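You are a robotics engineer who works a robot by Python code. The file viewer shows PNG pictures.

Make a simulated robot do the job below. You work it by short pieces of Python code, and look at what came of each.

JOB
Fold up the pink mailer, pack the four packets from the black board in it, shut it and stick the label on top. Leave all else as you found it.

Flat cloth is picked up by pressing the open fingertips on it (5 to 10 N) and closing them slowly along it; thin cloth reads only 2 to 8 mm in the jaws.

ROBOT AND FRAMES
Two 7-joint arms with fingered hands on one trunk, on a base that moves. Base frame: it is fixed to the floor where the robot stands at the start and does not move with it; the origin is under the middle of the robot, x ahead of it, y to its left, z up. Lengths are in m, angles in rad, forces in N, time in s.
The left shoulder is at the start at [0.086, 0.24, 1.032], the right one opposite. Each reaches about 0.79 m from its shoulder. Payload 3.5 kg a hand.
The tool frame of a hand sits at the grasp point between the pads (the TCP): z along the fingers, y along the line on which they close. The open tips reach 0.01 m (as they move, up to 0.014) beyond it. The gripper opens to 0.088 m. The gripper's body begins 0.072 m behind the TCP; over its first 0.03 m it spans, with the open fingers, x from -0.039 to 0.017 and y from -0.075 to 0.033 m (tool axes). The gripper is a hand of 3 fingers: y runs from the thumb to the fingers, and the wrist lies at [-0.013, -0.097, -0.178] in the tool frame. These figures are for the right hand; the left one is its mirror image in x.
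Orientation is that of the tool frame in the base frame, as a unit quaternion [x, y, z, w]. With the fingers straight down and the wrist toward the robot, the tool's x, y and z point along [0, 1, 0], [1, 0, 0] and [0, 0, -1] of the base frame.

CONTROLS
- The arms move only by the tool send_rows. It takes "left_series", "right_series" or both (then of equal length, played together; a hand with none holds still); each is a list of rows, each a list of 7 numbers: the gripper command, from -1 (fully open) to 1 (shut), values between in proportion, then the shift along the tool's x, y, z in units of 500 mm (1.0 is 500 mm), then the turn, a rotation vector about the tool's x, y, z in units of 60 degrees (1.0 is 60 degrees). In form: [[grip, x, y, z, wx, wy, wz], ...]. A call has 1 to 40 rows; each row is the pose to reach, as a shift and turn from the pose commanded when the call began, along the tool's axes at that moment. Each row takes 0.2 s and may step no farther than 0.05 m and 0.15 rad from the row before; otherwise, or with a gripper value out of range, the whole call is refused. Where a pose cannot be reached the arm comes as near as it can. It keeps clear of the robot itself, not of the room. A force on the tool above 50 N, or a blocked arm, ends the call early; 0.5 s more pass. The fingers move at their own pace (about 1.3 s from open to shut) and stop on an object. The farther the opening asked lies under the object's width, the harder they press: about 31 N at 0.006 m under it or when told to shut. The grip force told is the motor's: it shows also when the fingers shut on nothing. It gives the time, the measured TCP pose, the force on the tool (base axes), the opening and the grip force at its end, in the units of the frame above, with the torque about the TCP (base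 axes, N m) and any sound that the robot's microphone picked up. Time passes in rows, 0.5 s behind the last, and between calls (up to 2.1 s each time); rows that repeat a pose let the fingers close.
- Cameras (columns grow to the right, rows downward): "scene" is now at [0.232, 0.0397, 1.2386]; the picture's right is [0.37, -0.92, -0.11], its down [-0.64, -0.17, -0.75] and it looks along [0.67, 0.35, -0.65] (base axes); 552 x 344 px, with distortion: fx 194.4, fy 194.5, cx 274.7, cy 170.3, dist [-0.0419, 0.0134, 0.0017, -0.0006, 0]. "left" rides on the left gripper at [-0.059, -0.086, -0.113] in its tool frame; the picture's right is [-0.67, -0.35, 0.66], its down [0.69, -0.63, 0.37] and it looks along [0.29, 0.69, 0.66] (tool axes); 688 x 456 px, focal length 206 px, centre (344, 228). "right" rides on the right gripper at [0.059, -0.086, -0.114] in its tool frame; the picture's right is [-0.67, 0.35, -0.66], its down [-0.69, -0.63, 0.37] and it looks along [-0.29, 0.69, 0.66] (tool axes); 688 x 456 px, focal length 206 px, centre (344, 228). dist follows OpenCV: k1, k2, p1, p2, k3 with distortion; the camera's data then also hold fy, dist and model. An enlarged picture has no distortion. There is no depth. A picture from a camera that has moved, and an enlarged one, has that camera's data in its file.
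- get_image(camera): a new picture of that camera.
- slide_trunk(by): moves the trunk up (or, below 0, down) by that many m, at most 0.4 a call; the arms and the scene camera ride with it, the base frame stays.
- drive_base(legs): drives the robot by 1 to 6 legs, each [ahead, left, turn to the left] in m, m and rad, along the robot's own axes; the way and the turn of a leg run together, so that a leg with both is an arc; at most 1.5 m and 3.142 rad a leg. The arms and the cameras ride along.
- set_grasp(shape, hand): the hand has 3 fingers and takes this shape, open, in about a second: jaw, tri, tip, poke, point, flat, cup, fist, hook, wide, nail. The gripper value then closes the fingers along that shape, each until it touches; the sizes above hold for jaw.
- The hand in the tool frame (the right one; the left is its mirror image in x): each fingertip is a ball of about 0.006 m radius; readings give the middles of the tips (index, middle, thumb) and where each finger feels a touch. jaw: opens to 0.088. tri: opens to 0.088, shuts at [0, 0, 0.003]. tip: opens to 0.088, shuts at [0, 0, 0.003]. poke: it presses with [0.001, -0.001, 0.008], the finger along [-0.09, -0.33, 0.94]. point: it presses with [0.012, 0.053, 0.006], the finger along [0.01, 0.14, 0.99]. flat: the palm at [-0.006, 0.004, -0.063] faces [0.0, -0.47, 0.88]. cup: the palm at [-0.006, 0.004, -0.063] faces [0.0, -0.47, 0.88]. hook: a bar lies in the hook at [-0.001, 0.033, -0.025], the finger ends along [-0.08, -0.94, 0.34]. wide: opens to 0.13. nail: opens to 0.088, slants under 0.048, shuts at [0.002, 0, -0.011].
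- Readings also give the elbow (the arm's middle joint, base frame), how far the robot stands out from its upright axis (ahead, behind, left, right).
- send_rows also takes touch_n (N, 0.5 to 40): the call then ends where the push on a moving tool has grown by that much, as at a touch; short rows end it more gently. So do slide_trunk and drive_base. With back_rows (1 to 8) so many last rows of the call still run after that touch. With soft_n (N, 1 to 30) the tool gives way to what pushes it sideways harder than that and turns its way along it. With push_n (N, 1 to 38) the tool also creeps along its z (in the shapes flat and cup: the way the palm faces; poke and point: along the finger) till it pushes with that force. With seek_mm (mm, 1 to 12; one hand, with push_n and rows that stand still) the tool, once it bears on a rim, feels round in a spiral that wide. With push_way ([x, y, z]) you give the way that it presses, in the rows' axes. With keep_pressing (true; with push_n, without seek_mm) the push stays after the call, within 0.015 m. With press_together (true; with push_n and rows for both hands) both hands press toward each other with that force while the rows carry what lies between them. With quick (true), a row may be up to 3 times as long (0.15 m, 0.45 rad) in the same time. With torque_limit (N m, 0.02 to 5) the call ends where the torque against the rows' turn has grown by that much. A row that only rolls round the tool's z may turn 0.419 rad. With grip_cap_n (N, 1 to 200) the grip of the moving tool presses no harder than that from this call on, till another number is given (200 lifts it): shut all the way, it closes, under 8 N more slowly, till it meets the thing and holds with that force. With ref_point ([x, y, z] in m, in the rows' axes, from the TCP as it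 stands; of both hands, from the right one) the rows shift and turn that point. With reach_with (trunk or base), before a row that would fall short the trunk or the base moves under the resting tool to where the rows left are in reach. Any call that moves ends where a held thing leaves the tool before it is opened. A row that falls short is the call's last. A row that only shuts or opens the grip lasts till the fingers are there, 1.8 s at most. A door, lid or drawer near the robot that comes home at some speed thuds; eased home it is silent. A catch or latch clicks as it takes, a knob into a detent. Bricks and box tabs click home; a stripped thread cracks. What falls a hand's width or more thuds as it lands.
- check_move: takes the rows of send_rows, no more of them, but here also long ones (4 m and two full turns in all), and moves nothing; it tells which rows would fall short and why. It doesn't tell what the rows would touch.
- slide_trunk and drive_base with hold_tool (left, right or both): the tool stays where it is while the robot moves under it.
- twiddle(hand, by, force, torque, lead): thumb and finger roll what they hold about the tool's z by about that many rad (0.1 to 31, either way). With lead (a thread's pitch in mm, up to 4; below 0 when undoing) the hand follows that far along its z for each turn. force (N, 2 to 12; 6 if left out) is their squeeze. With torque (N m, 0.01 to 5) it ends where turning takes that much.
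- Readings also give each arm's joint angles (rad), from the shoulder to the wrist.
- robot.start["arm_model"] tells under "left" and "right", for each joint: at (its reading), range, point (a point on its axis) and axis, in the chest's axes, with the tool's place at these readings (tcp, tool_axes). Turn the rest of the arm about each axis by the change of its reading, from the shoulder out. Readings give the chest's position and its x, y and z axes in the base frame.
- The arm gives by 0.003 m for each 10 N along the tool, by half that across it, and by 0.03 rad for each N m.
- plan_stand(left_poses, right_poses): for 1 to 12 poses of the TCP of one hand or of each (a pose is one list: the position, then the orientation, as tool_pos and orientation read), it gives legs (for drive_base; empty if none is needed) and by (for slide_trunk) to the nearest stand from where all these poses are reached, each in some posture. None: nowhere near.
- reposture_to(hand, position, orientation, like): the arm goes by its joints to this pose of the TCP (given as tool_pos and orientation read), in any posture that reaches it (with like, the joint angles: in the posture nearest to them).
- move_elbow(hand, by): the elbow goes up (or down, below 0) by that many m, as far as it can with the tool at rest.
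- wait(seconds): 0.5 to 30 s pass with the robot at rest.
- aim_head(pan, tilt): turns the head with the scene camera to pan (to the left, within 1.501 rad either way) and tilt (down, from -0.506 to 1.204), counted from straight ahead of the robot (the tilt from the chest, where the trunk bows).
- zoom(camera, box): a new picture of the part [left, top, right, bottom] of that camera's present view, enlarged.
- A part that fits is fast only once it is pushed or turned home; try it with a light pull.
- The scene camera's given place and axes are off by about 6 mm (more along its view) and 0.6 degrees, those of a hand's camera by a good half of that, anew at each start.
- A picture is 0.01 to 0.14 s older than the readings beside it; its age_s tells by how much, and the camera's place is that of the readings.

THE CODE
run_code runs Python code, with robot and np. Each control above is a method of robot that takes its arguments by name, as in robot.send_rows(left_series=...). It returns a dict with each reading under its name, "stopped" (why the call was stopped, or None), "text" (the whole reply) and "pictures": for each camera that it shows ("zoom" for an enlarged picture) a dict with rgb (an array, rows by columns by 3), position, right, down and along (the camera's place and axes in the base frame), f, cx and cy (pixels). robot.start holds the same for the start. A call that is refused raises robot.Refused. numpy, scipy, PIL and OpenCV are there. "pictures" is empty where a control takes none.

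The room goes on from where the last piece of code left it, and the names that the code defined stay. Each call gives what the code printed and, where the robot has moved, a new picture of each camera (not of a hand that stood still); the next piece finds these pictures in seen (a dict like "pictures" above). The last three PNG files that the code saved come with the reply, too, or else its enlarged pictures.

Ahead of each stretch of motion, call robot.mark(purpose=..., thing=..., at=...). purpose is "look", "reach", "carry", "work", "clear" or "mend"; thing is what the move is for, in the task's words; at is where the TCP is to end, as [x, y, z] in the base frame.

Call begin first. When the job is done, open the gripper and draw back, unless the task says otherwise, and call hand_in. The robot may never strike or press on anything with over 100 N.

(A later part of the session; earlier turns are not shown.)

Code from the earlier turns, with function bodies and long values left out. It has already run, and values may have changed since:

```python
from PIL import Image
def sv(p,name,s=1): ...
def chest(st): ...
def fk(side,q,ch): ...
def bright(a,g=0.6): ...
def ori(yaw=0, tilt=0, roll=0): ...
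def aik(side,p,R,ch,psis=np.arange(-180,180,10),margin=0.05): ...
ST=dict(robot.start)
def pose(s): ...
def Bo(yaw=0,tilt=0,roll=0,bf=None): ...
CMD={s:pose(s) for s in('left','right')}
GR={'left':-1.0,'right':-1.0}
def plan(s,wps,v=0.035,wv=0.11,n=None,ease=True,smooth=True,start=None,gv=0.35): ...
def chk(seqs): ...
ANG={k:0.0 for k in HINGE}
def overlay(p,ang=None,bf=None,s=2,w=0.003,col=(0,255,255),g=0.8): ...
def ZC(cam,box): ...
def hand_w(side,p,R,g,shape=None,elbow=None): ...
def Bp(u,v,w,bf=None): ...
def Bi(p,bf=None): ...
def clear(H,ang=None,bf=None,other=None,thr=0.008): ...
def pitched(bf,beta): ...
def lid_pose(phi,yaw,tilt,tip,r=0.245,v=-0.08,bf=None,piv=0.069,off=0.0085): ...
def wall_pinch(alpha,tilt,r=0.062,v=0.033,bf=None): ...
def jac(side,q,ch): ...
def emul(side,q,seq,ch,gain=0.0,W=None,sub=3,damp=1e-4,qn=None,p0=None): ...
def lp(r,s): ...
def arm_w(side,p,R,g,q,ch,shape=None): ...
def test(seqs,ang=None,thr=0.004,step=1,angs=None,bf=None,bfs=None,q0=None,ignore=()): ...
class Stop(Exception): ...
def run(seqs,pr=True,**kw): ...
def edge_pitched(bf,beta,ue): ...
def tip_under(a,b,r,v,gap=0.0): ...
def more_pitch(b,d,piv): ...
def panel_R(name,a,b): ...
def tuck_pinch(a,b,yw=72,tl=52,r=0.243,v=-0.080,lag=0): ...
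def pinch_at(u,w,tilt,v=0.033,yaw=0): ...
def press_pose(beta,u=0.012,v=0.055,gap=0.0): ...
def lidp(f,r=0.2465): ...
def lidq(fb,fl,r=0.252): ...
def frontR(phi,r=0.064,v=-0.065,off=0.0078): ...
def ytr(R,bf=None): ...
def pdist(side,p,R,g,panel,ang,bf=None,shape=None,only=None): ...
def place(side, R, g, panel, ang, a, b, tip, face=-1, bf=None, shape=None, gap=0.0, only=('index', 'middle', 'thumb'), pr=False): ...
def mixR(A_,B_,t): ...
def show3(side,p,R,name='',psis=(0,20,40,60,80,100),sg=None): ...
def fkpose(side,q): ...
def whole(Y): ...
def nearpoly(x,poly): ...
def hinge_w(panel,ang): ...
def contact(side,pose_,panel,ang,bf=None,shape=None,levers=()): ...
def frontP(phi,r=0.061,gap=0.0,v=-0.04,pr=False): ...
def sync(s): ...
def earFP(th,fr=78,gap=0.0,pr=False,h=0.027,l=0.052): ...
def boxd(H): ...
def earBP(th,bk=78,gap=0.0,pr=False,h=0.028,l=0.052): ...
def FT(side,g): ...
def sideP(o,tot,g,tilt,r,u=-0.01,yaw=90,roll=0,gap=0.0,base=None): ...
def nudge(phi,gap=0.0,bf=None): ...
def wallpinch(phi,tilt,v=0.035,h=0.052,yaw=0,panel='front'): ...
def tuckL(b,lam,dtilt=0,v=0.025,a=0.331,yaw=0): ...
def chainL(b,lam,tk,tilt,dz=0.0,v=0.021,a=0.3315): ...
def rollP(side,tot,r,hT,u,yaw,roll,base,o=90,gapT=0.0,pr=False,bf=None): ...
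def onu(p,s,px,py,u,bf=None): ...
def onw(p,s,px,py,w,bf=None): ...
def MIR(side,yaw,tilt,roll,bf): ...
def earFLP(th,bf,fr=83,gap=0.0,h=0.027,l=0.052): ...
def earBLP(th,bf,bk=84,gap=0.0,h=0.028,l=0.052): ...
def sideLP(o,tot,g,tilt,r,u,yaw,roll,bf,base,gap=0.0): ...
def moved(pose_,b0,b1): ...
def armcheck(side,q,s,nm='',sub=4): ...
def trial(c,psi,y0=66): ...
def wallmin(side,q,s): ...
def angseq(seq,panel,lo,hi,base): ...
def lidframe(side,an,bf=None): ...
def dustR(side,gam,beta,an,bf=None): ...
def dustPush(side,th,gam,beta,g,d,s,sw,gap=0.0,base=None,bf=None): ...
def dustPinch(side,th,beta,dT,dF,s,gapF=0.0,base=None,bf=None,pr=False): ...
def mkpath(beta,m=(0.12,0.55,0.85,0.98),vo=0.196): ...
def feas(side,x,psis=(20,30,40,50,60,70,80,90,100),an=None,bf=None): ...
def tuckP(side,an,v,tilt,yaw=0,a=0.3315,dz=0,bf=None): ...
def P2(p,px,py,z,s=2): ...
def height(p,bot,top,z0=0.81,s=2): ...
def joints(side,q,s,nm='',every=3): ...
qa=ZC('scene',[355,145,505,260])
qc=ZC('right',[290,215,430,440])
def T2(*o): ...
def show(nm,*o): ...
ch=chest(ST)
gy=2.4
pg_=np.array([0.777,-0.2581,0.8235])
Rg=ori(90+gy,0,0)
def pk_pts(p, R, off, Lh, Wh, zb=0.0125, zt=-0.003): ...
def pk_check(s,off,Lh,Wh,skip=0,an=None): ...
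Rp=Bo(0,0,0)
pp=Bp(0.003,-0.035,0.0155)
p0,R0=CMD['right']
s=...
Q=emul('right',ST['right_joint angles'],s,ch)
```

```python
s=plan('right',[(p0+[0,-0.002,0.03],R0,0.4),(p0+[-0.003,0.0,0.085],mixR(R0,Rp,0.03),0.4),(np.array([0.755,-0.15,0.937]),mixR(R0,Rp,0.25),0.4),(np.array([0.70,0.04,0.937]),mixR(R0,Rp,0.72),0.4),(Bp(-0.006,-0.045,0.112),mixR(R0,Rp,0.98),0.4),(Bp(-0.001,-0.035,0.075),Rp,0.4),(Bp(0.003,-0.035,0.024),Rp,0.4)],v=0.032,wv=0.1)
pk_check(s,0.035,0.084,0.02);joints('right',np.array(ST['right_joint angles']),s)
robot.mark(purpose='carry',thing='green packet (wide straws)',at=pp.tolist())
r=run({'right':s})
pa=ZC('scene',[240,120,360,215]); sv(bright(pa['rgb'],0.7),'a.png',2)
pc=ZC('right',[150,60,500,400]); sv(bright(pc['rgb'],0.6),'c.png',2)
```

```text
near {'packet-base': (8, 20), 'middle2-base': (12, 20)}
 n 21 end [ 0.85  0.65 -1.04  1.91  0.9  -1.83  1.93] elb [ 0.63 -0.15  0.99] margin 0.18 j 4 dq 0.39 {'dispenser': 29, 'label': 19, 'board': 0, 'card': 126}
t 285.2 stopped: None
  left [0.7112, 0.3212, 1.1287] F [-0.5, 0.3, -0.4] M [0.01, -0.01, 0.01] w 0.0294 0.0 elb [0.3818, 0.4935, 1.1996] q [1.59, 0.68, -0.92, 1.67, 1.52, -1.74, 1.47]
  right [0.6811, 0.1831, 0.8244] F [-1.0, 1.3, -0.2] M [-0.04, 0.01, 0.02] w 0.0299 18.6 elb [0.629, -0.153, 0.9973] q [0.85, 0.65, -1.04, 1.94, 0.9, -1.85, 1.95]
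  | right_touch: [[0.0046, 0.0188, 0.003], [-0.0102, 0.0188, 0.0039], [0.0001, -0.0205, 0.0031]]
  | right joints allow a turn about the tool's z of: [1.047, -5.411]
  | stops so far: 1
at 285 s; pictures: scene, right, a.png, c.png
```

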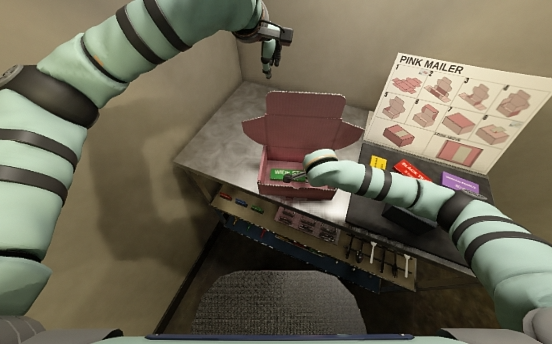

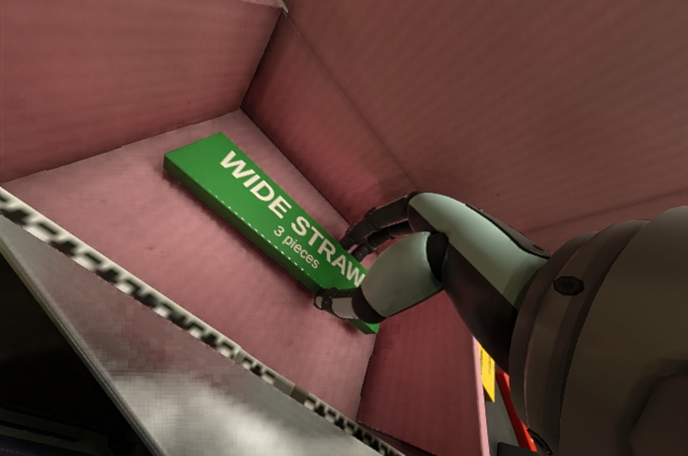

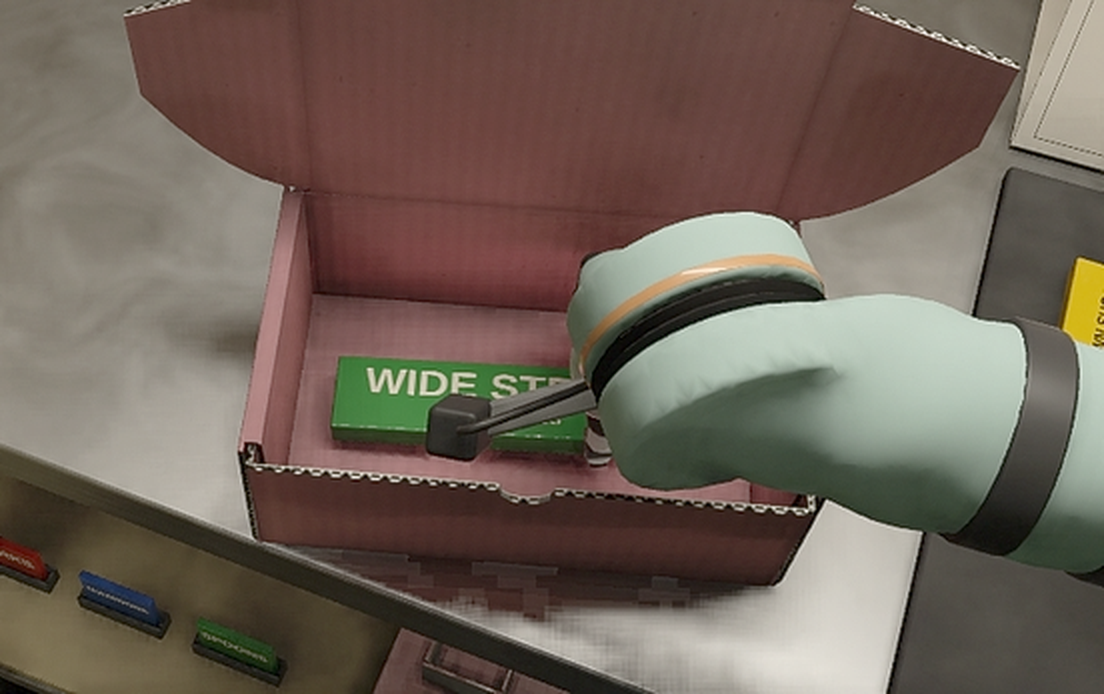

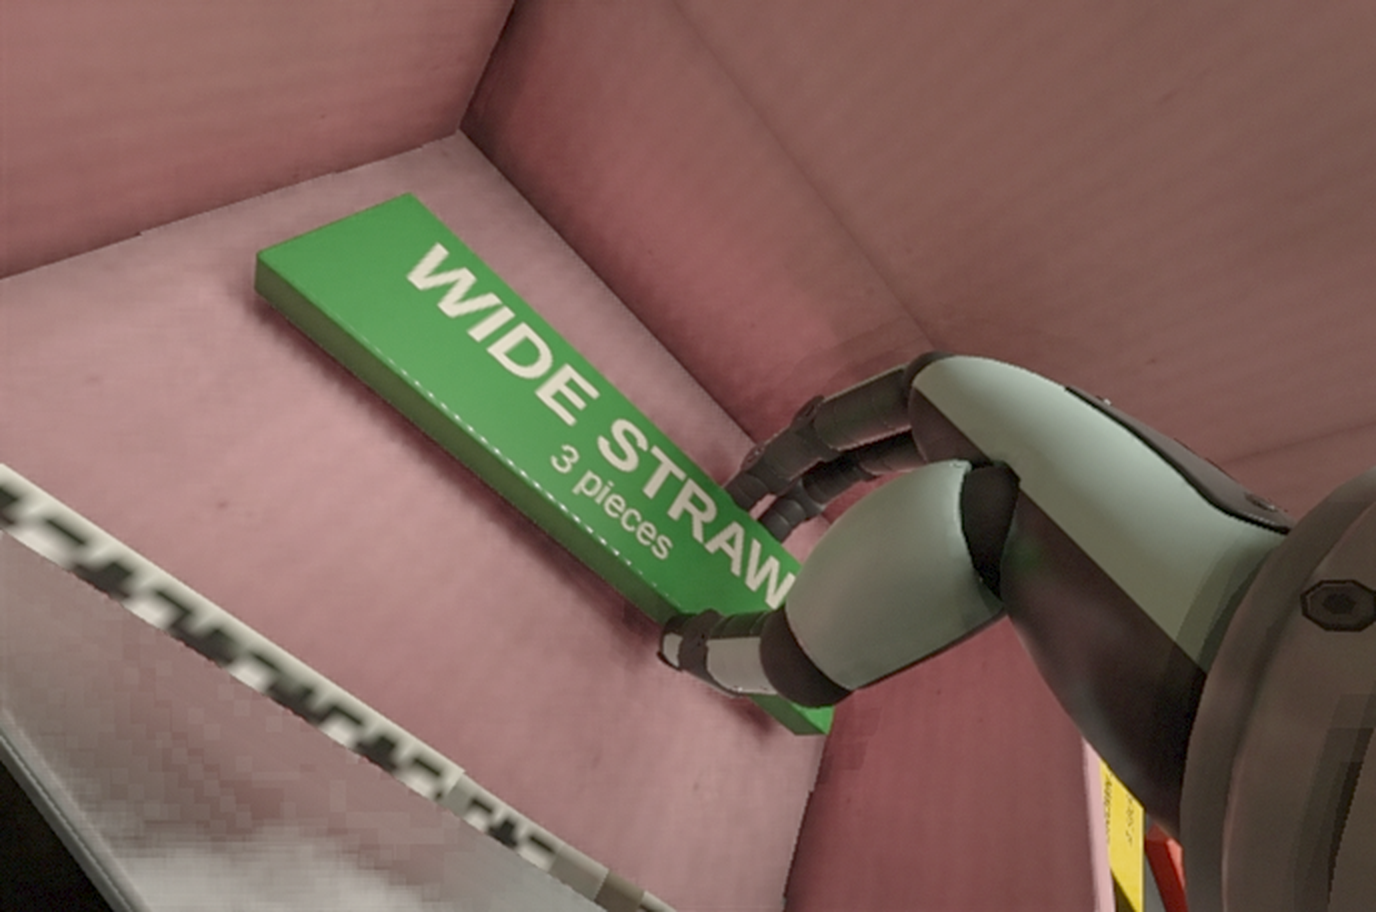

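```python
a=show('top front-left',(pa,333,427),(pc,259,255));b=show('top back-left',(pa,339,357),(pc,411,193));c_=show('bottom front-left',(pa,334,441),(pc,255,290))
print(Bi(a).round(4),Bi(b).round(4),Bi(c_).round(4))
print('right end',[Bi(P2(pc,*q,z)).round(4) for q,z in[((830,733),0.827),((803,733),0.8125)]])
print('walls',[Bi(P2(pc,*q,0.803)).round(4) for q in[(459,129),(5,278),(826,750),(786,905)]])
for nm,z,pts in[('red',0.826,[(387,87),(558,218),(321,132)]),('yellow',0.824,[(190,67),(279,91),(263,197),(165,167)]),('purple',0.8285,[(626,160),(617,236),(848,322)])]:
    X=np.array([P2(qa,*q,z) for q in pts]);print(nm,X.round(4).tolist(),np.linalg.norm(X-np.roll(X,-1,0),axis=1).round(4))
print('red from hand',P2(qc,694,243,0.826).round(4),P2(qc,627,97,0.826).round(4),'purple',P2(qc,527,723,0.8285).round(4),P2(qc,699,852,0.8285).round(4))
```

```text
top front-left [0.6149 0.2831 0.8238] [0.0004, 0.0004]
top back-left [0.6504 0.2995 0.8222] [0.0002, 0.0002]
bottom front-left [0.6151 0.2831 0.8117] [0.0005, 0.0005]
[-0.0191  0.0847  0.0238] [0.02   0.0859 0.0222] [-0.0189  0.0847  0.0117]
right end [array([-0.0169, -0.0827,  0.027 ]), array([-0.0143, -0.0868,  0.0125])]
walls [array([0.07  , 0.1074, 0.003 ]), array([-0.0415,  0.1066,  0.003 ]), array([-0.0084, -0.1071,  0.003 ]), array([-0.0506, -0.1061,  0.003 ])]
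red [[0.9043, -0.0944, 0.826], [0.8522, -0.1887, 0.826], [0.8523, -0.0656, 0.826]] [0.1078 0.1231 0.0595]
yellow [[0.8677, 0.011, 0.824], [0.8737, -0.0394, 0.824], [0.7931, -0.0454, 0.824], [0.788, 0.0072, 0.824]] [0.0508 0.0809 0.0528 0.0798]
purple [[0.909, -0.2182, 0.8285], [0.8521, -0.2158, 0.8285], [0.8505, -0.3211, 0.8285]] [0.057  0.1053 0.1184]
red from hand [ 0.8512 -0.1891  0.826 ] [ 0.8055 -0.1636  0.826 ] purple [ 0.8502 -0.3213  0.8285] [ 0.9072 -0.323   0.8285]
at 285 s; pictures: none, as the robot has not moved
```

```python
def leave_to(p_rel,Rr,g_hold,g_open,pre,via,n_low=2):
    s0=plan('right',[(p_rel,Rr,g_hold)],n=n_low)+[(p_rel,Rr,(g_hold+g_open)/2),(p_rel+[0,0,0.002],Rr,g_open)]
    g_=GR['right'];GR['right']=g_open;b=Bi(p_rel)
    s1=plan('right',[(Bp(b[0]-0.002,b[1],b[2]+0.03),Rr,g_open),(Bp(b[0]-0.008,b[1]-0.015,0.104),mixR(Rr,pre[1],0.03),g_open)]+[(np.array(p),mixR(Rr,pre[1],m),g_open+(pre[2]-g_open)*m) for p,m in via]+[pre],start=s0[-1][:2],v=0.038)
    GR['right']=g_;return s0+s1
def hand_check(s,skip=0):
    w={}
    for i,x in enumerate(s):
        if i<skip: continue
        for k,d in clear(hand_w('right',*x),ANG,thr=0.012).items():
            if d<w.get(k,(99,))[0] and not k.endswith(('table',)): w[k]=(d,i)
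    print('  near',w)
rc=np.array([0.852,-0.127,0.8235]);Rr_=ori(-29,0,0)
pre=(rc+[0,0,0.062],Rr_,-0.75)
s=leave_to(Bp(0.003,-0.035,0.0152),Rp,0.4,-0.15,pre,[((0.735,0.07,0.925),0.35),((0.82,-0.075,0.925),0.85)])
hand_check(s);joints('right',np.array(ST['right_joint angles']),s+[(rc,Rr_,-0.75)])
robot.mark(purpose='reach',thing='red packet (black tea)',at=rc.tolist())
r=run({'right':s})
pa=ZC('scene',[240,120,360,215]); sv(bright(pa['rgb'],0.7),'a.png',1.5)
pc=ZC('right',[120,100,480,420]); sv(bright(pc['rgb'],0.6),'c.png',2)
```

```text
near {'index2-base': (4, 1), 'middle2-base': (3, 1), 'thumb2-base': (4, 1), 'index1-dustR': (8, 9), 'index2-dustR': (8, 9), 'middle1-dustR': (11, 9), 'middle2-dustR': (11, 9)}
 n 19 end [ 0.5   1.17 -0.62  1.75  1.05 -1.73  2.18] elb [ 0.6  -0.32  1.05] margin 0.35 j 4 dq 0.18 {'dispenser': 25, 'label': 36, 'board': -6, 'card': 54}
t 289.7 stopped: None
  left [0.7114, 0.3206, 1.1287] F [0.3, -0.5, -0.5] M [0.04, 0.01, -0.04] w 0.0294 0.1 elb [0.3846, 0.4896, 1.198] q [1.59, 0.68, -0.91, 1.67, 1.52, -1.74, 1.47]
  right [0.8498, -0.1269, 0.8866] F [-0.3, 0.5, 0.6] M [0.03, 0.0, 0.0] w 0.0772 0.1 elb [0.6, -0.3313, 1.0922] q [0.55, 1.3, -0.56, 1.88, 1.25, -1.86, 2.24]
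  | right joints allow a turn about the tool's z of: [0.524, -5.585]
  | stops so far: 1
at 290 s; pictures: scene, right, a.png, c.png
```

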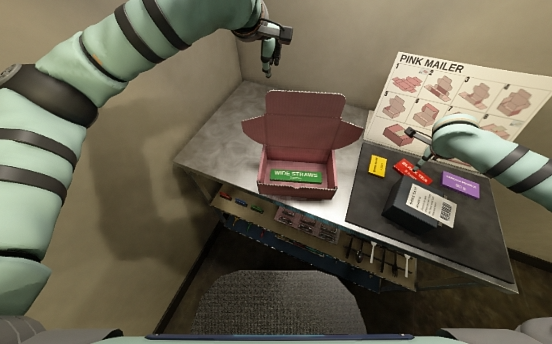

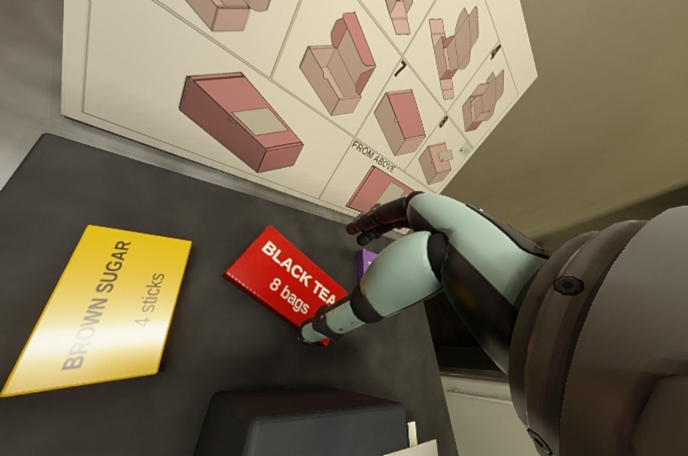

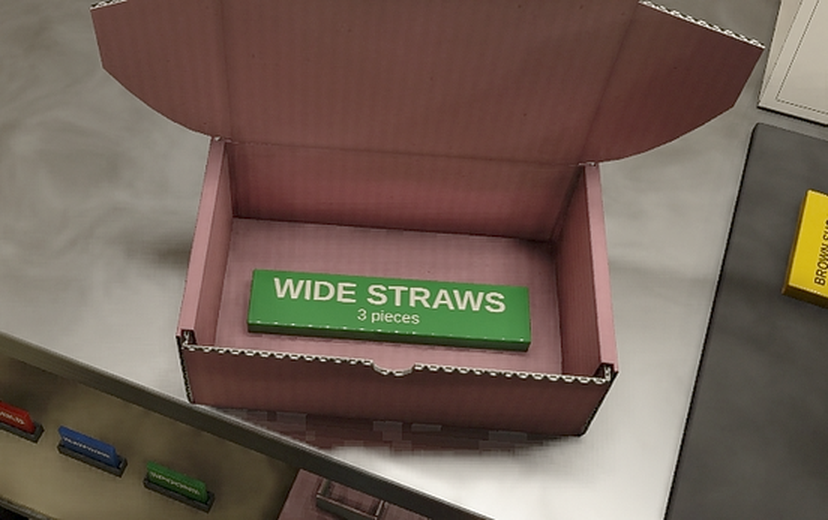

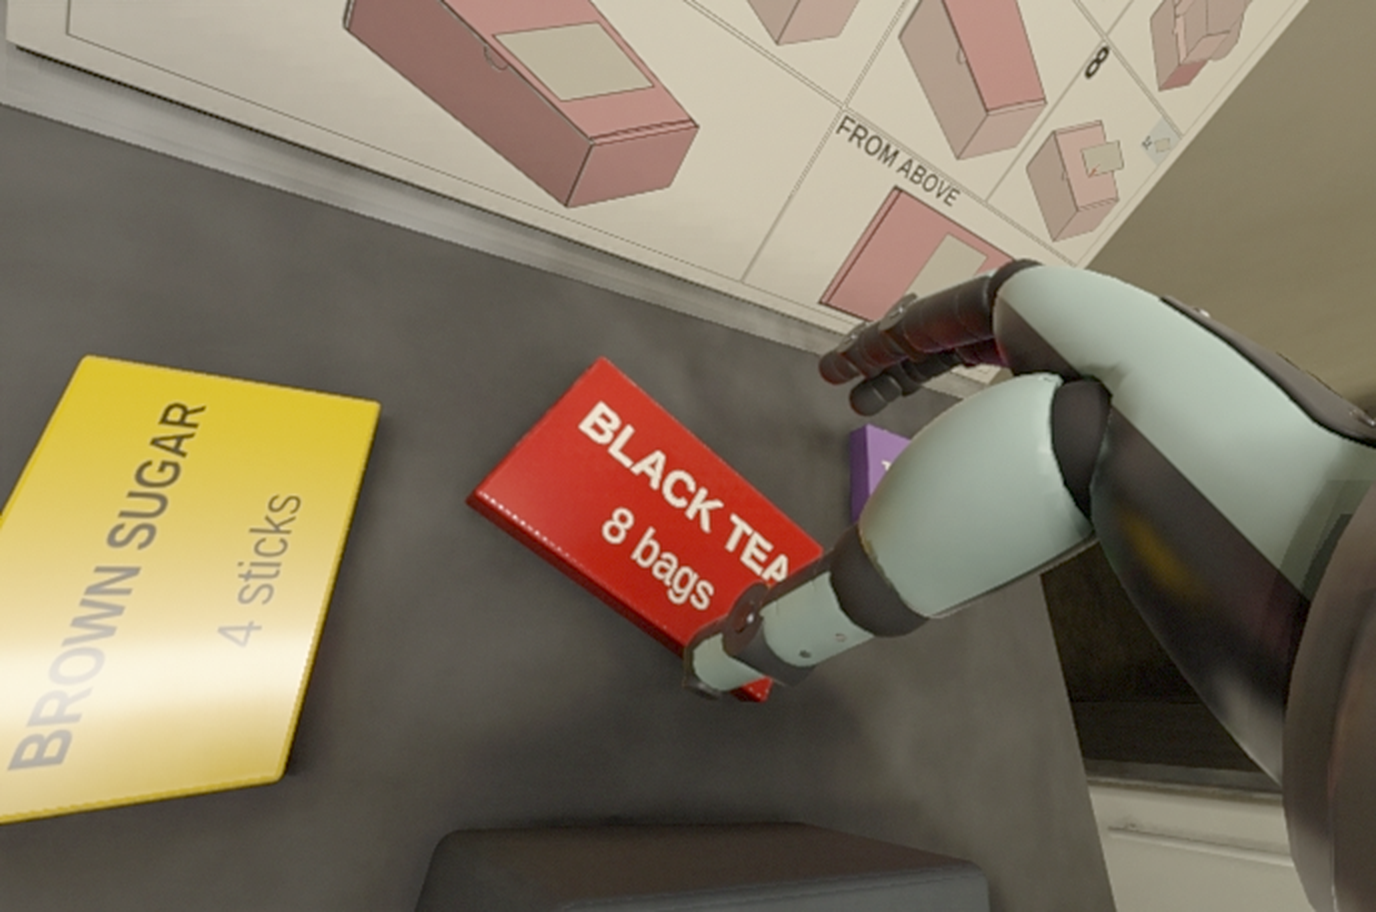

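```python
r1=show('red far-left',(qa,387,87),(pc,602,357));r2=show('red near-left',(qa,321,132),(pc,476,489))
r3=P2(pc,765,701,r2[2]);print(r3, (r1+r3)/2)
y1=show('yellow far-left',(qa,190,67),(pc,87,355));y2=show('yellow far-right',(qa,279,91),(pc,379,403));y3=show('yellow near-right',(qa,263,197),(pc,280,781))
u1=show('purple far-left',(qa,626,160),(pc,868,424))
print('green in box',[Bi(P2(pa,*q,0.8165,1.5)).round(4) for q in[(254,269),(528,288),(530,342),(249,322)]])
```

```text
red far-left [ 0.9008 -0.0927  0.8292] [0.0004, 0.0004]
red near-left [ 0.853  -0.066   0.8252] [0.0001, 0.0001]
[ 0.7998 -0.1637  0.8252] [ 0.8503 -0.1282  0.8272]
yellow far-left [0.8688 0.0107 0.8228] [0.0001, 0.0001]
yellow far-right [ 0.8703 -0.0389  0.8273] [0.0004, 0.0004]
yellow near-right [ 0.7907 -0.0446  0.8268] [0.0, 0.0]
purple far-left [ 0.9089 -0.2181  0.8286] [0.0001, 0.0001]
green in box [array([0.0209, 0.0854, 0.0165]), array([ 0.0208, -0.0839,  0.0165]), array([-0.0178, -0.0834,  0.0165]), array([-0.018 ,  0.0845,  0.0165])]
at 290 s; pictures: none, as the robot has not moved
```

```python
def pick(c,R,g_open,g_hold,thing):
    s=plan('right',[(c+[0,0,0.014],R,g_open),(c,R,g_open)],v=0.025)+[(c,R,g_hold)]
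    robot.mark(purpose='reach',thing=thing,at=c.tolist())
    r=run({'right':s},pr=False)
    print('grip',ST['right_grip_width'],ST['right_gripper_force'],ST['right_force'],ST['right_tool_pos'],r.get('right_touch'))
    return r
rc=np.array([0.851,-0.1275,0.8235])
r=pick(rc,Rr_,-0.75,-0.15,'red packet (black tea)')
p0,R0=CMD['right'];gh=-0.15
pp=Bp(0.001,0.0,0.0165+pose('right')[0][2]-0.8135)
s=plan('right',[(p0+[0,0,0.035],R0,gh),(p0+[-0.01,0.02,0.09],mixR(R0,Rp,0.1),gh),(np.array([0.735,0.06,0.928]),mixR(R0,Rp,0.6),gh),(Bp(-0.008,-0.02,0.114),mixR(R0,Rp,0.97),gh),(Bp(-0.002,0,0.078),Rp,gh),(pp+[0,0,0.012],Rp,gh),(pp,Rp,gh)],v=0.036)
pk_check(s,0,0.054,0.03,skip=1);joints('right',np.array(ST['right_joint angles']),s)
```

```text
grip 0.0534 12.3 [-0.4, 0.3, 0.5] [0.8503, -0.1274, 0.8242] [[0.0046, 0.0281, 0.0035], [-0.0091, 0.0283, 0.002], [-0.0002, -0.0303, 0.0028]]
  near {'packet-dustR': (10, 7), 'packet-base': (11, 16)}
 n 17 end [ 0.92  0.56 -1.08  1.86  0.92 -1.88  2.  ] elb [ 0.63 -0.12  1.  ] margin 0.33 j 4 dq 0.14 {'dispenser': 29, 'label': 41, 'board': 0, 'card': 59}
at 293 s; pictures: scene, right
```

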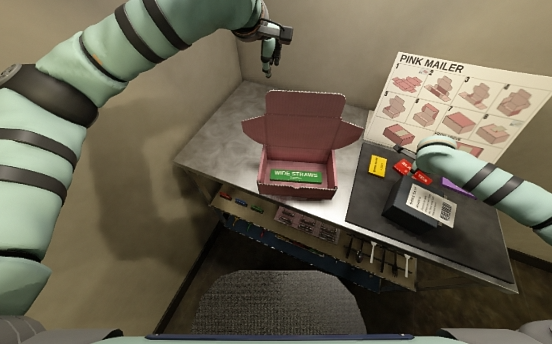

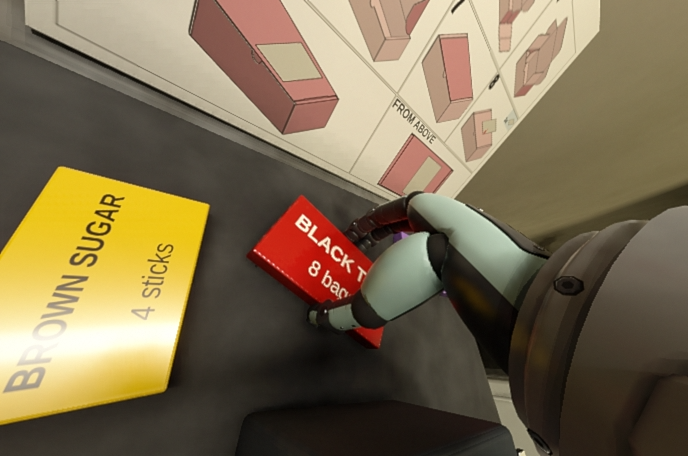

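```python
gh=-0.08
def carry(p0,R0,pp,gh,vias,Lh,Wh,lift=(-0.01,0.02,0.09)):
    s=plan('right',[(p0+[0,0,0.035],R0,gh),(p0+lift,mixR(R0,Rp,0.06),gh)]+[(np.array(p),mixR(R0,Rp,m),gh) for p,m in vias]+[(Bp(-0.01,-0.02,0.114),mixR(R0,Rp,0.97),gh),(Bp(-0.002,0,max(0.08,pp[2]-0.8+0.03)),Rp,gh),(pp+[0,0,0.012],Rp,gh),(pp,Rp,gh)],v=0.036)
    pk_check(s,0,Lh,Wh,skip=1);return s
s=carry(p0,R0,pp,gh,[((0.72,0.05,0.928),0.6)],0.054,0.03)
robot.mark(purpose='carry',thing='red packet (black tea)',at=pp.tolist())
r=run({'right':s},pr=False);print(ST['right_force'],Bi(pose('right')[0]),r.get('right_touch'),ST['right_elbow'])
pc=ZC('right',[150,60,500,400]); sv(bright(pc['rgb'],0.6),'c.png',1.5)
```

```text
near {'packet-base': (11, 16)}
[0.2, 0.5, 0.2] [-0.0001  0.0013  0.0282] [[0.0055, 0.0278, 0.0023], [-0.0096, 0.028, 0.0028], [-0.0007, -0.0306, 0.0027]] [0.6294, -0.1176, 0.992]
at 298 s; pictures: scene, right, c.png
```

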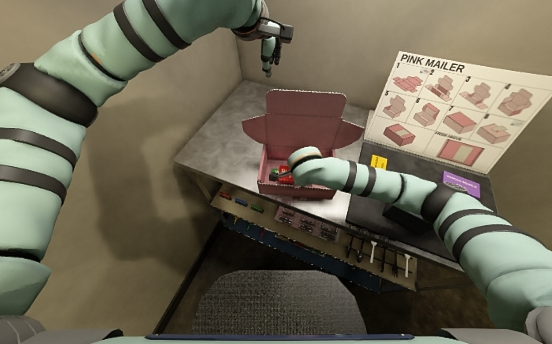

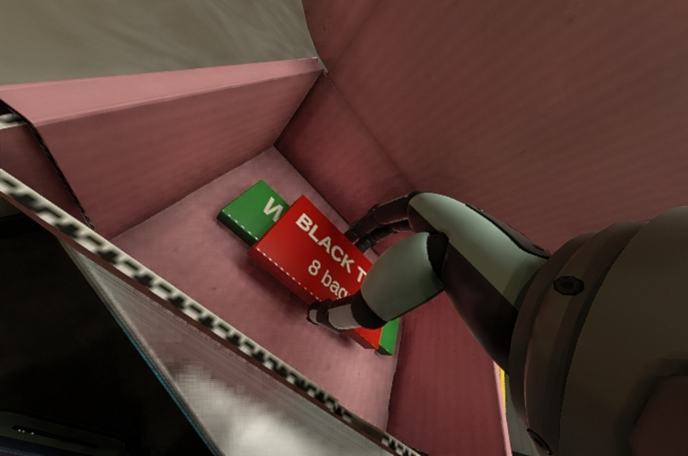

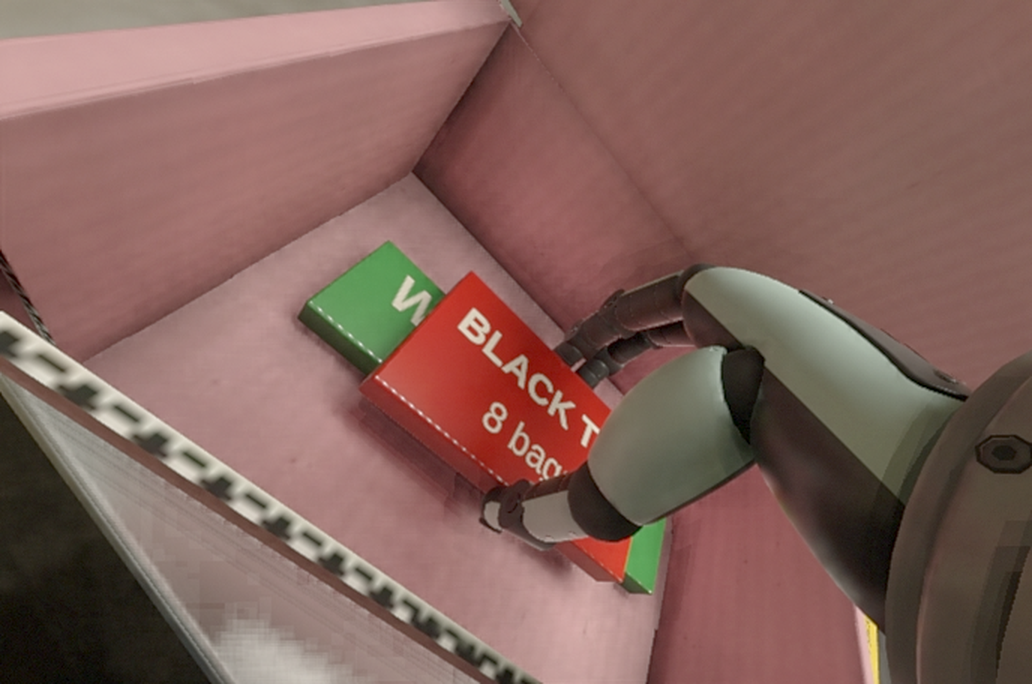

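```python
uc=np.array([0.8797,-0.2696,0.8235]);Ru_=ori(-1,0,0)
pre=(uc+[0,0,0.05],Ru_,-0.7)
s=leave_to(pp+[0,0,-0.0015],Rp,gh,-0.58,pre,[((0.72,0.06,0.928),0.3),((0.835,-0.16,0.93),0.8),((0.873,-0.258,0.905),0.98)],n_low=1)
GR['right']=-0.7;s2=plan('right',[(uc+[0,0,0.012],Ru_,-0.7),(uc,Ru_,-0.7)],start=s[-1][:2],v=0.025,ease=False);GR['right']=gh
s=s+s2+[(uc,Ru_,-0.03)]
hand_check(s);joints('right',np.array(ST['right_joint angles']),s)
robot.mark(purpose='reach',thing='purple packet (tapioca pearls)',at=uc.tolist())
r=run({'right':s})
```

```text
near {'middle1-back': (11, 2), 'middle2-back': (11, 2), 'index2-board': (-6, 23), 'middle2-board': (-6, 23), 'thumb2-board': (-6, 23)}
 n 25 end [ 0.1   1.43 -0.36  1.54  1.11 -0.8   1.1 ] elb [ 0.54 -0.39  1.11] margin 0.25 j 4 dq 0.15 {'dispenser': 34, 'label': 35, 'board': -6, 'card': 35}
t 304.9 stopped: None
  left [0.7115, 0.3209, 1.1295] F [-0.2, 0.0, 0.6] M [0.04, 0.0, 0.01] w 0.0294 0.0 elb [0.3828, 0.4934, 1.1964] q [1.58, 0.68, -0.92, 1.67, 1.51, -1.74, 1.46]
  right [0.879, -0.2708, 0.8238] F [0.3, -0.7, 0.1] M [-0.03, -0.07, 0.05] w 0.0494 22.2 elb [0.5396, -0.391, 1.1169] q [0.06, 1.44, -0.33, 1.56, 1.1, -0.8, 1.1]
  | right_touch: [[0.0051, 0.0291, 0.0041], [-0.0089, 0.0292, 0.0034], [0.0004, -0.0295, 0.0031]]
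  | right joints allow a turn about the tool's z of: [2.269, -0.175]
  | stops so far: 1
at 305 s; pictures: scene, right
```

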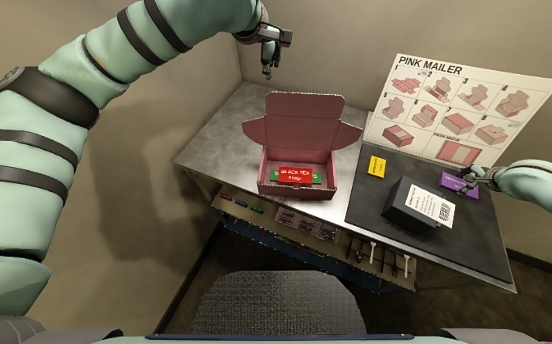

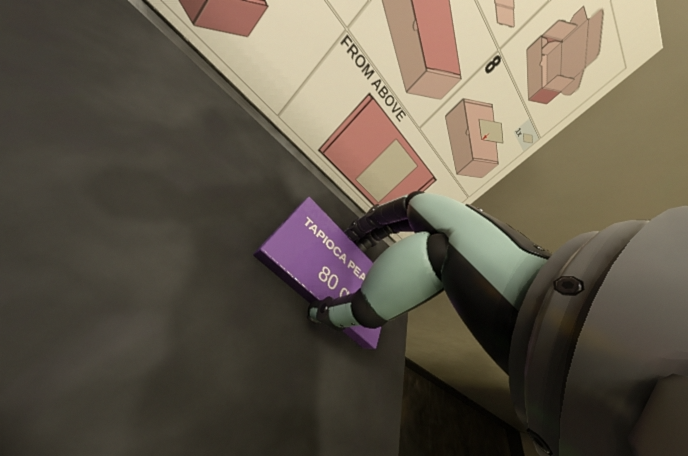

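```python
pcard=ZC('right',[305,80,455,220]); sv(bright(pcard['rgb'],0.8),'card.png',2)
p0,R0=CMD['right'];gh=-0.03
pp=Bp(0.001,0.0,0.030+pose('right')[0][2]-0.8135-0.001)
s=carry(p0,R0,pp,gh,[((0.825,-0.13,0.935),0.25),((0.72,0.05,0.932),0.65)],0.053,0.029,lift=(-0.005,0.015,0.088))
joints('right',np.array(ST['right_joint angles']),s)
robot.mark(purpose='carry',thing='purple packet (tapioca pearls)',at=pp.tolist())
r=run({'right':s},pr=False);print(ST['right_force'],Bi(pose('right')[0]),r.get('right_touch'),ST['right_elbow'])
```

```text
near {}
 n 21 end [ 0.93  0.56 -1.06  1.88  0.96 -1.92  2.01] elb [ 0.63 -0.12  1.  ] margin 0.23 j 4 dq 0.15 {'dispenser': 38, 'label': 43, 'board': 0, 'card': 40}
[-0.5, 1.6, 2.7] [0.0001 0.0018 0.0404] [[0.0063, 0.0285, 0.0028], [-0.0085, 0.0283, 0.0029], [0.0006, -0.0304, 0.0024]] [0.6319, -0.1229, 1.0022]
at 310 s; pictures: scene, right, card.png
```

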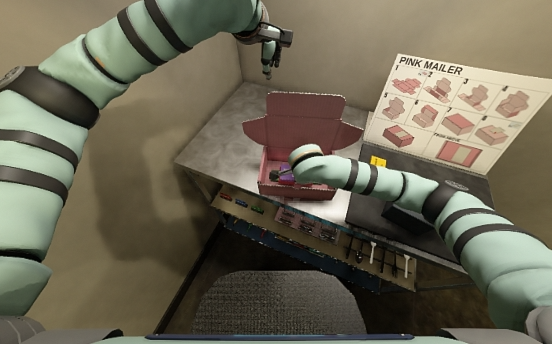

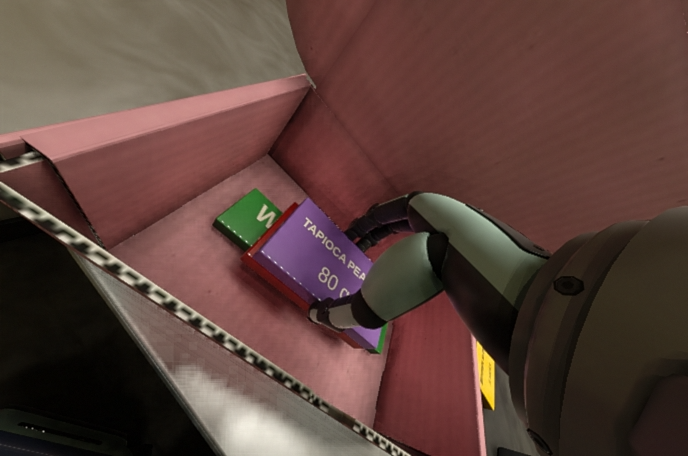

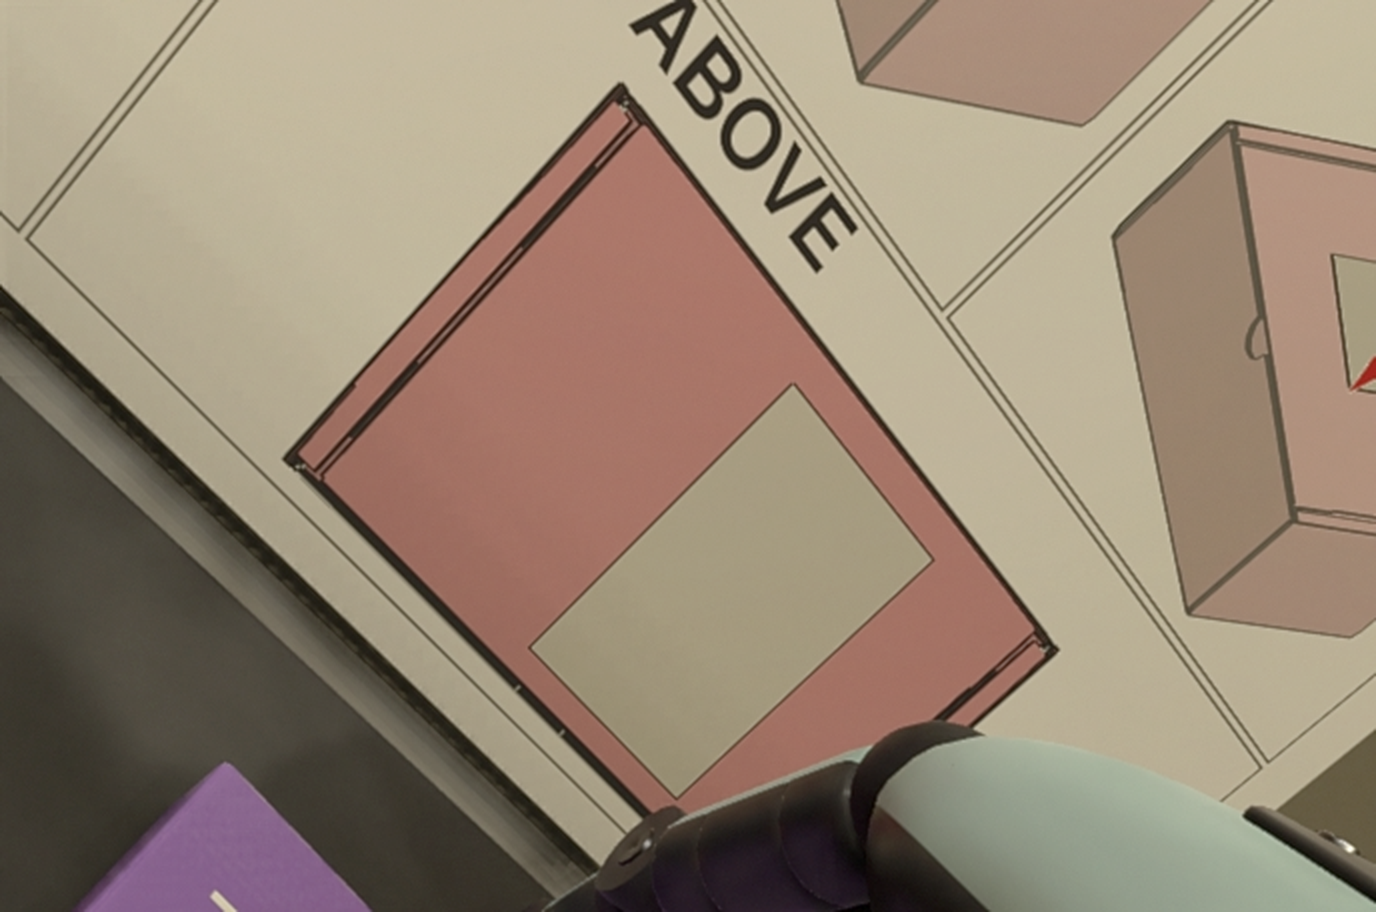

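```python
yc=np.array([0.8298,-0.0168,0.8232]);Ry_=ori(94,0,0)
pre=(yc+[0,0,0.05],Ry_,-0.55)
s=leave_to(pp+[0,0,0.0005],Rp,gh,-0.55,pre,[((0.70,0.09,0.93),0.35),((0.79,0.0,0.925),0.85)],n_low=1)[1:]
GR['right']=-0.55;s2=plan('right',[(yc+[0,0,0.012],Ry_,-0.55),(yc,Ry_,-0.55)],start=s[-1][:2],v=0.025,ease=False);GR['right']=gh
s=s+s2+[(yc,Ry_,0.08)]
hand_check(s);q=joints('right',np.array(ST['right_joint angles']),s)
Q=emul('right',ST['right_joint angles'],s,ch)
for x,q in zip(s,Q): print(x[0].round(3),q.round(2),fk('right',q,ch)[2][3].round(2),boxd(arm_w('right',*x,q,ch)))
```

```text
near {'middle1-back': (10, 1), 'middle2-back': (10, 1), 'middle1-lid': (11, 1), 'middle2-lid': (11, 1), 'index2-board': (-6, 19), 'middle2-board': (-6, 19), 'thumb2-board': (-6, 19)}
 n 21 end [ 0.64  1.04 -0.54  1.33  2.08 -1.31 -0.71] elb [ 0.62 -0.28  1.04] margin 0.27 j 4 dq 0.27 {'dispenser': 32, 'label': 34, 'board': -6, 'card': 49}
[0.667 0.213 0.84 ] [ 0.93  0.56 -1.06  1.88  0.96 -1.92  2.01] [ 0.63 -0.12  1.  ] {'dispenser': 44, 'label': 44, 'board': 106, 'card': 247}
[0.667 0.213 0.842] [ 0.93  0.56 -1.06  1.88  0.97 -1.93  2.01] [ 0.63 -0.12  1.  ] {'dispenser': 45, 'label': 45, 'board': 107, 'card': 247}
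[0.665 0.213 0.854] [ 0.94  0.56 -1.04  1.91  1.01 -1.97  2.03] [ 0.64 -0.12  1.  ] {'dispenser': 49, 'label': 49, 'board': 111, 'card': 244}
[0.665 0.207 0.887] [ 0.97  0.59 -0.99  1.98  1.12 -2.07  2.05] [ 0.64 -0.12  1.02] {'dispenser': 64, 'label': 62, 'board': 126, 'card': 236}
[0.666 0.187 0.909] [ 0.97  0.68 -0.95  2.08  1.19 -2.06  1.99] [ 0.65 -0.14  1.03] {'dispenser': 78, 'label': 76, 'board': 140, 'card': 230}
[0.673 0.159 0.919] [ 0.93  0.8  -0.89  2.17  1.2  -1.94  1.82] [ 0.65 -0.18  1.04] {'dispenser': 90, 'label': 88, 'board': 140, 'card': 230}
[0.683 0.128 0.926] [ 0.87  0.94 -0.82  2.22  1.21 -1.77  1.61] [ 0.65 -0.22  1.05] {'dispenser': 108, 'label': 102, 'board': 119, 'card': 227}
[0.695 0.099 0.93 ] [ 0.79  1.07 -0.74  2.24  1.24 -1.59  1.37] [ 0.64 -0.26  1.07] {'dispenser': 130, 'label': 122, 'board': 105, 'card': 209}
[0.707 0.078 0.93 ] [ 0.73  1.16 -0.68  2.22  1.28 -1.42  1.14] [ 0.63 -0.29  1.08] {'dispenser': 113, 'label': 138, 'board': 98, 'card': 196}
[0.72 0.06 0.93] [ 0.68  1.23 -0.63  2.18  1.36 -1.28  0.89] [ 0.62 -0.31  1.09] {'dispenser': 96, 'label': 122, 'board': 96, 'card': 183}
[0.734 0.044 0.929] [ 0.65  1.28 -0.59  2.11  1.48 -1.17  0.62] [ 0.61 -0.32  1.1 ] {'dispenser': 81, 'label': 106, 'board': 95, 'card': 171}
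[0.749 0.029 0.928] [ 0.63  1.31 -0.57  2.03  1.63 -1.11  0.36] [ 0.61 -0.33  1.11] {'dispenser': 68, 'label': 92, 'board': 94, 'card': 158}
[0.766 0.016 0.927] [ 0.62  1.31 -0.55  1.92  1.79 -1.11  0.1 ] [ 0.61 -0.33  1.11] {'dispenser': 57, 'label': 80, 'board': 93, 'card': 142}
[0.783 0.004 0.926] [ 0.63  1.29 -0.53  1.81  1.94 -1.17 -0.13] [ 0.61 -0.33  1.1 ] {'dispenser': 48, 'label': 72, 'board': 90, 'card': 115}
[ 0.802 -0.006  0.916] [ 0.65  1.25 -0.52  1.67  2.06 -1.26 -0.33] [ 0.62 -0.32  1.09] {'dispenser': 40, 'label': 70, 'board': 80, 'card': 88}
[ 0.822 -0.014  0.885] [ 0.66  1.16 -0.53  1.49  2.12 -1.33 -0.54] [ 0.62 -0.3   1.07] {'dispenser': 43, 'label': 77, 'board': 50, 'card': 60}
[ 0.83  -0.017  0.873] [ 0.68  1.12 -0.53  1.42  2.14 -1.37 -0.61] [ 0.62 -0.29  1.07] {'dispenser': 48, 'label': 81, 'board': 38, 'card': 49}
[ 0.83  -0.017  0.857] [ 0.66  1.09 -0.54  1.39  2.12 -1.35 -0.64] [ 0.62 -0.29  1.06] {'dispenser': 46, 'label': 66, 'board': 21, 'card': 49}
[ 0.83  -0.017  0.84 ] [ 0.65  1.07 -0.54  1.36  2.1  -1.33 -0.68] [ 0.62 -0.28  1.05] {'dispenser': 45, 'label': 50, 'board': 4, 'card': 49}
[ 0.83  -0.017  0.823] [ 0.64  1.04 -0.54  1.33  2.08 -1.31 -0.71] [ 0.62 -0.28  1.04] {'dispenser': 32, 'label': 34, 'board': -6, 'card': 49}
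[ 0.83  -0.017  0.823] [ 0.64  1.04 -0.54  1.33  2.08 -1.31 -0.71] [ 0.62 -0.28  1.04] {'dispenser': 32, 'label': 34, 'board': -6, 'card': 49}
at 310 s; pictures: none, as the robot has not moved
```

```python
robot.mark(purpose='reach',thing='yellow packet (brown sugar)',at=yc.tolist())
r=run({'right':s},pr=False);print('grip',ST['right_grip_width'],ST['right_gripper_force'],ST['right_force'],ST['right_tool_pos'],r.get('right_touch'))
if 0.036<ST['right_grip_width']<0.052 and ST['right_gripper_force']>8:
    p0,R0=CMD['right'];gh=0.1
    pp=Bp(0.001,0.0,0.045+pose('right')[0][2]-0.8135-0.0005)
    s=plan('right',[(p0+[0,0,0.035],R0,gh),(p0+[-0.015,0.005,0.088],mixR(R0,Rp,0.08),gh),(np.array([0.715,0.06,0.926]),mixR(R0,Rp,0.58),gh),(Bp(-0.01,-0.02,0.116),mixR(R0,Rp,0.97),gh),(Bp(-0.001,0,0.088),Rp,gh),(pp+[0,0,0.01],Rp,gh),(pp,Rp,gh)],v=0.036)
    pk_check(s,0,0.041,0.026,skip=1);joints('right',np.array(ST['right_joint angles']),s)
    robot.mark(purpose='carry',thing='yellow packet (brown sugar)',at=pp.tolist())
    r=run({'right':s},pr=False);print(ST['right_force'],Bi(pose('right')[0]),r.get('right_touch'),ST['right_elbow'])
```

```text
grip 0.0443 19.1 [-0.4, -0.1, 0.8] [0.8276, -0.0171, 0.8232] [[0.0044, 0.0241, 0.003], [-0.0079, 0.0237, 0.003], [-0.0001, -0.0265, 0.0009]]
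  near {}
 n 16 end [ 0.97  0.58 -1.07  1.9   1.02 -1.95  2.04] elb [ 0.64 -0.12  1.01] margin 0.26 j 4 dq 0.3 {'dispenser': 44, 'label': 45, 'board': 0, 'card': 49}
[-0.2, 0.3, -0.4] [0.0005 0.0014 0.0543] [[0.0051, 0.0256, 0.0031], [-0.0094, 0.024, 0.0041], [0.0002, -0.0252, 0.0025]] [0.6401, -0.1166, 1.0128]
at 322 s; pictures: scene, right
```

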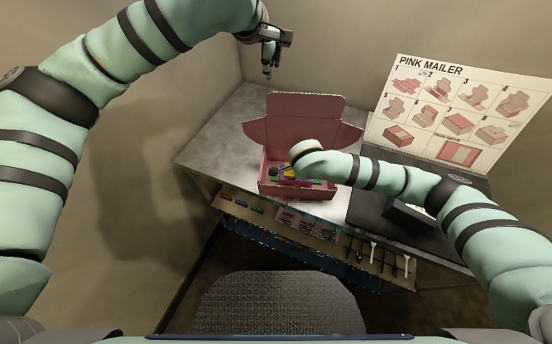

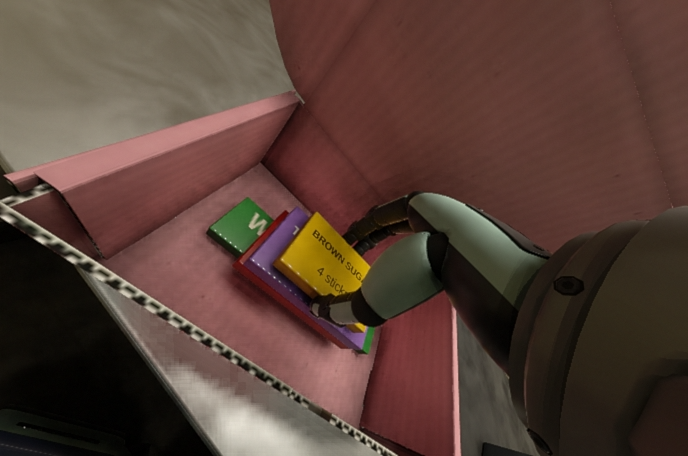

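```python
ANG['tuck']=0
pa=ZC('scene',[235,75,375,160]); Image.fromarray(overlay(pa,s=2)).save('box.png')
pb=ZC('left',[380,90,688,420]); Image.fromarray(overlay(pb,s=2)).save('boxl.png')
```

```text
at 322 s; pictures: box.png, boxl.png
```

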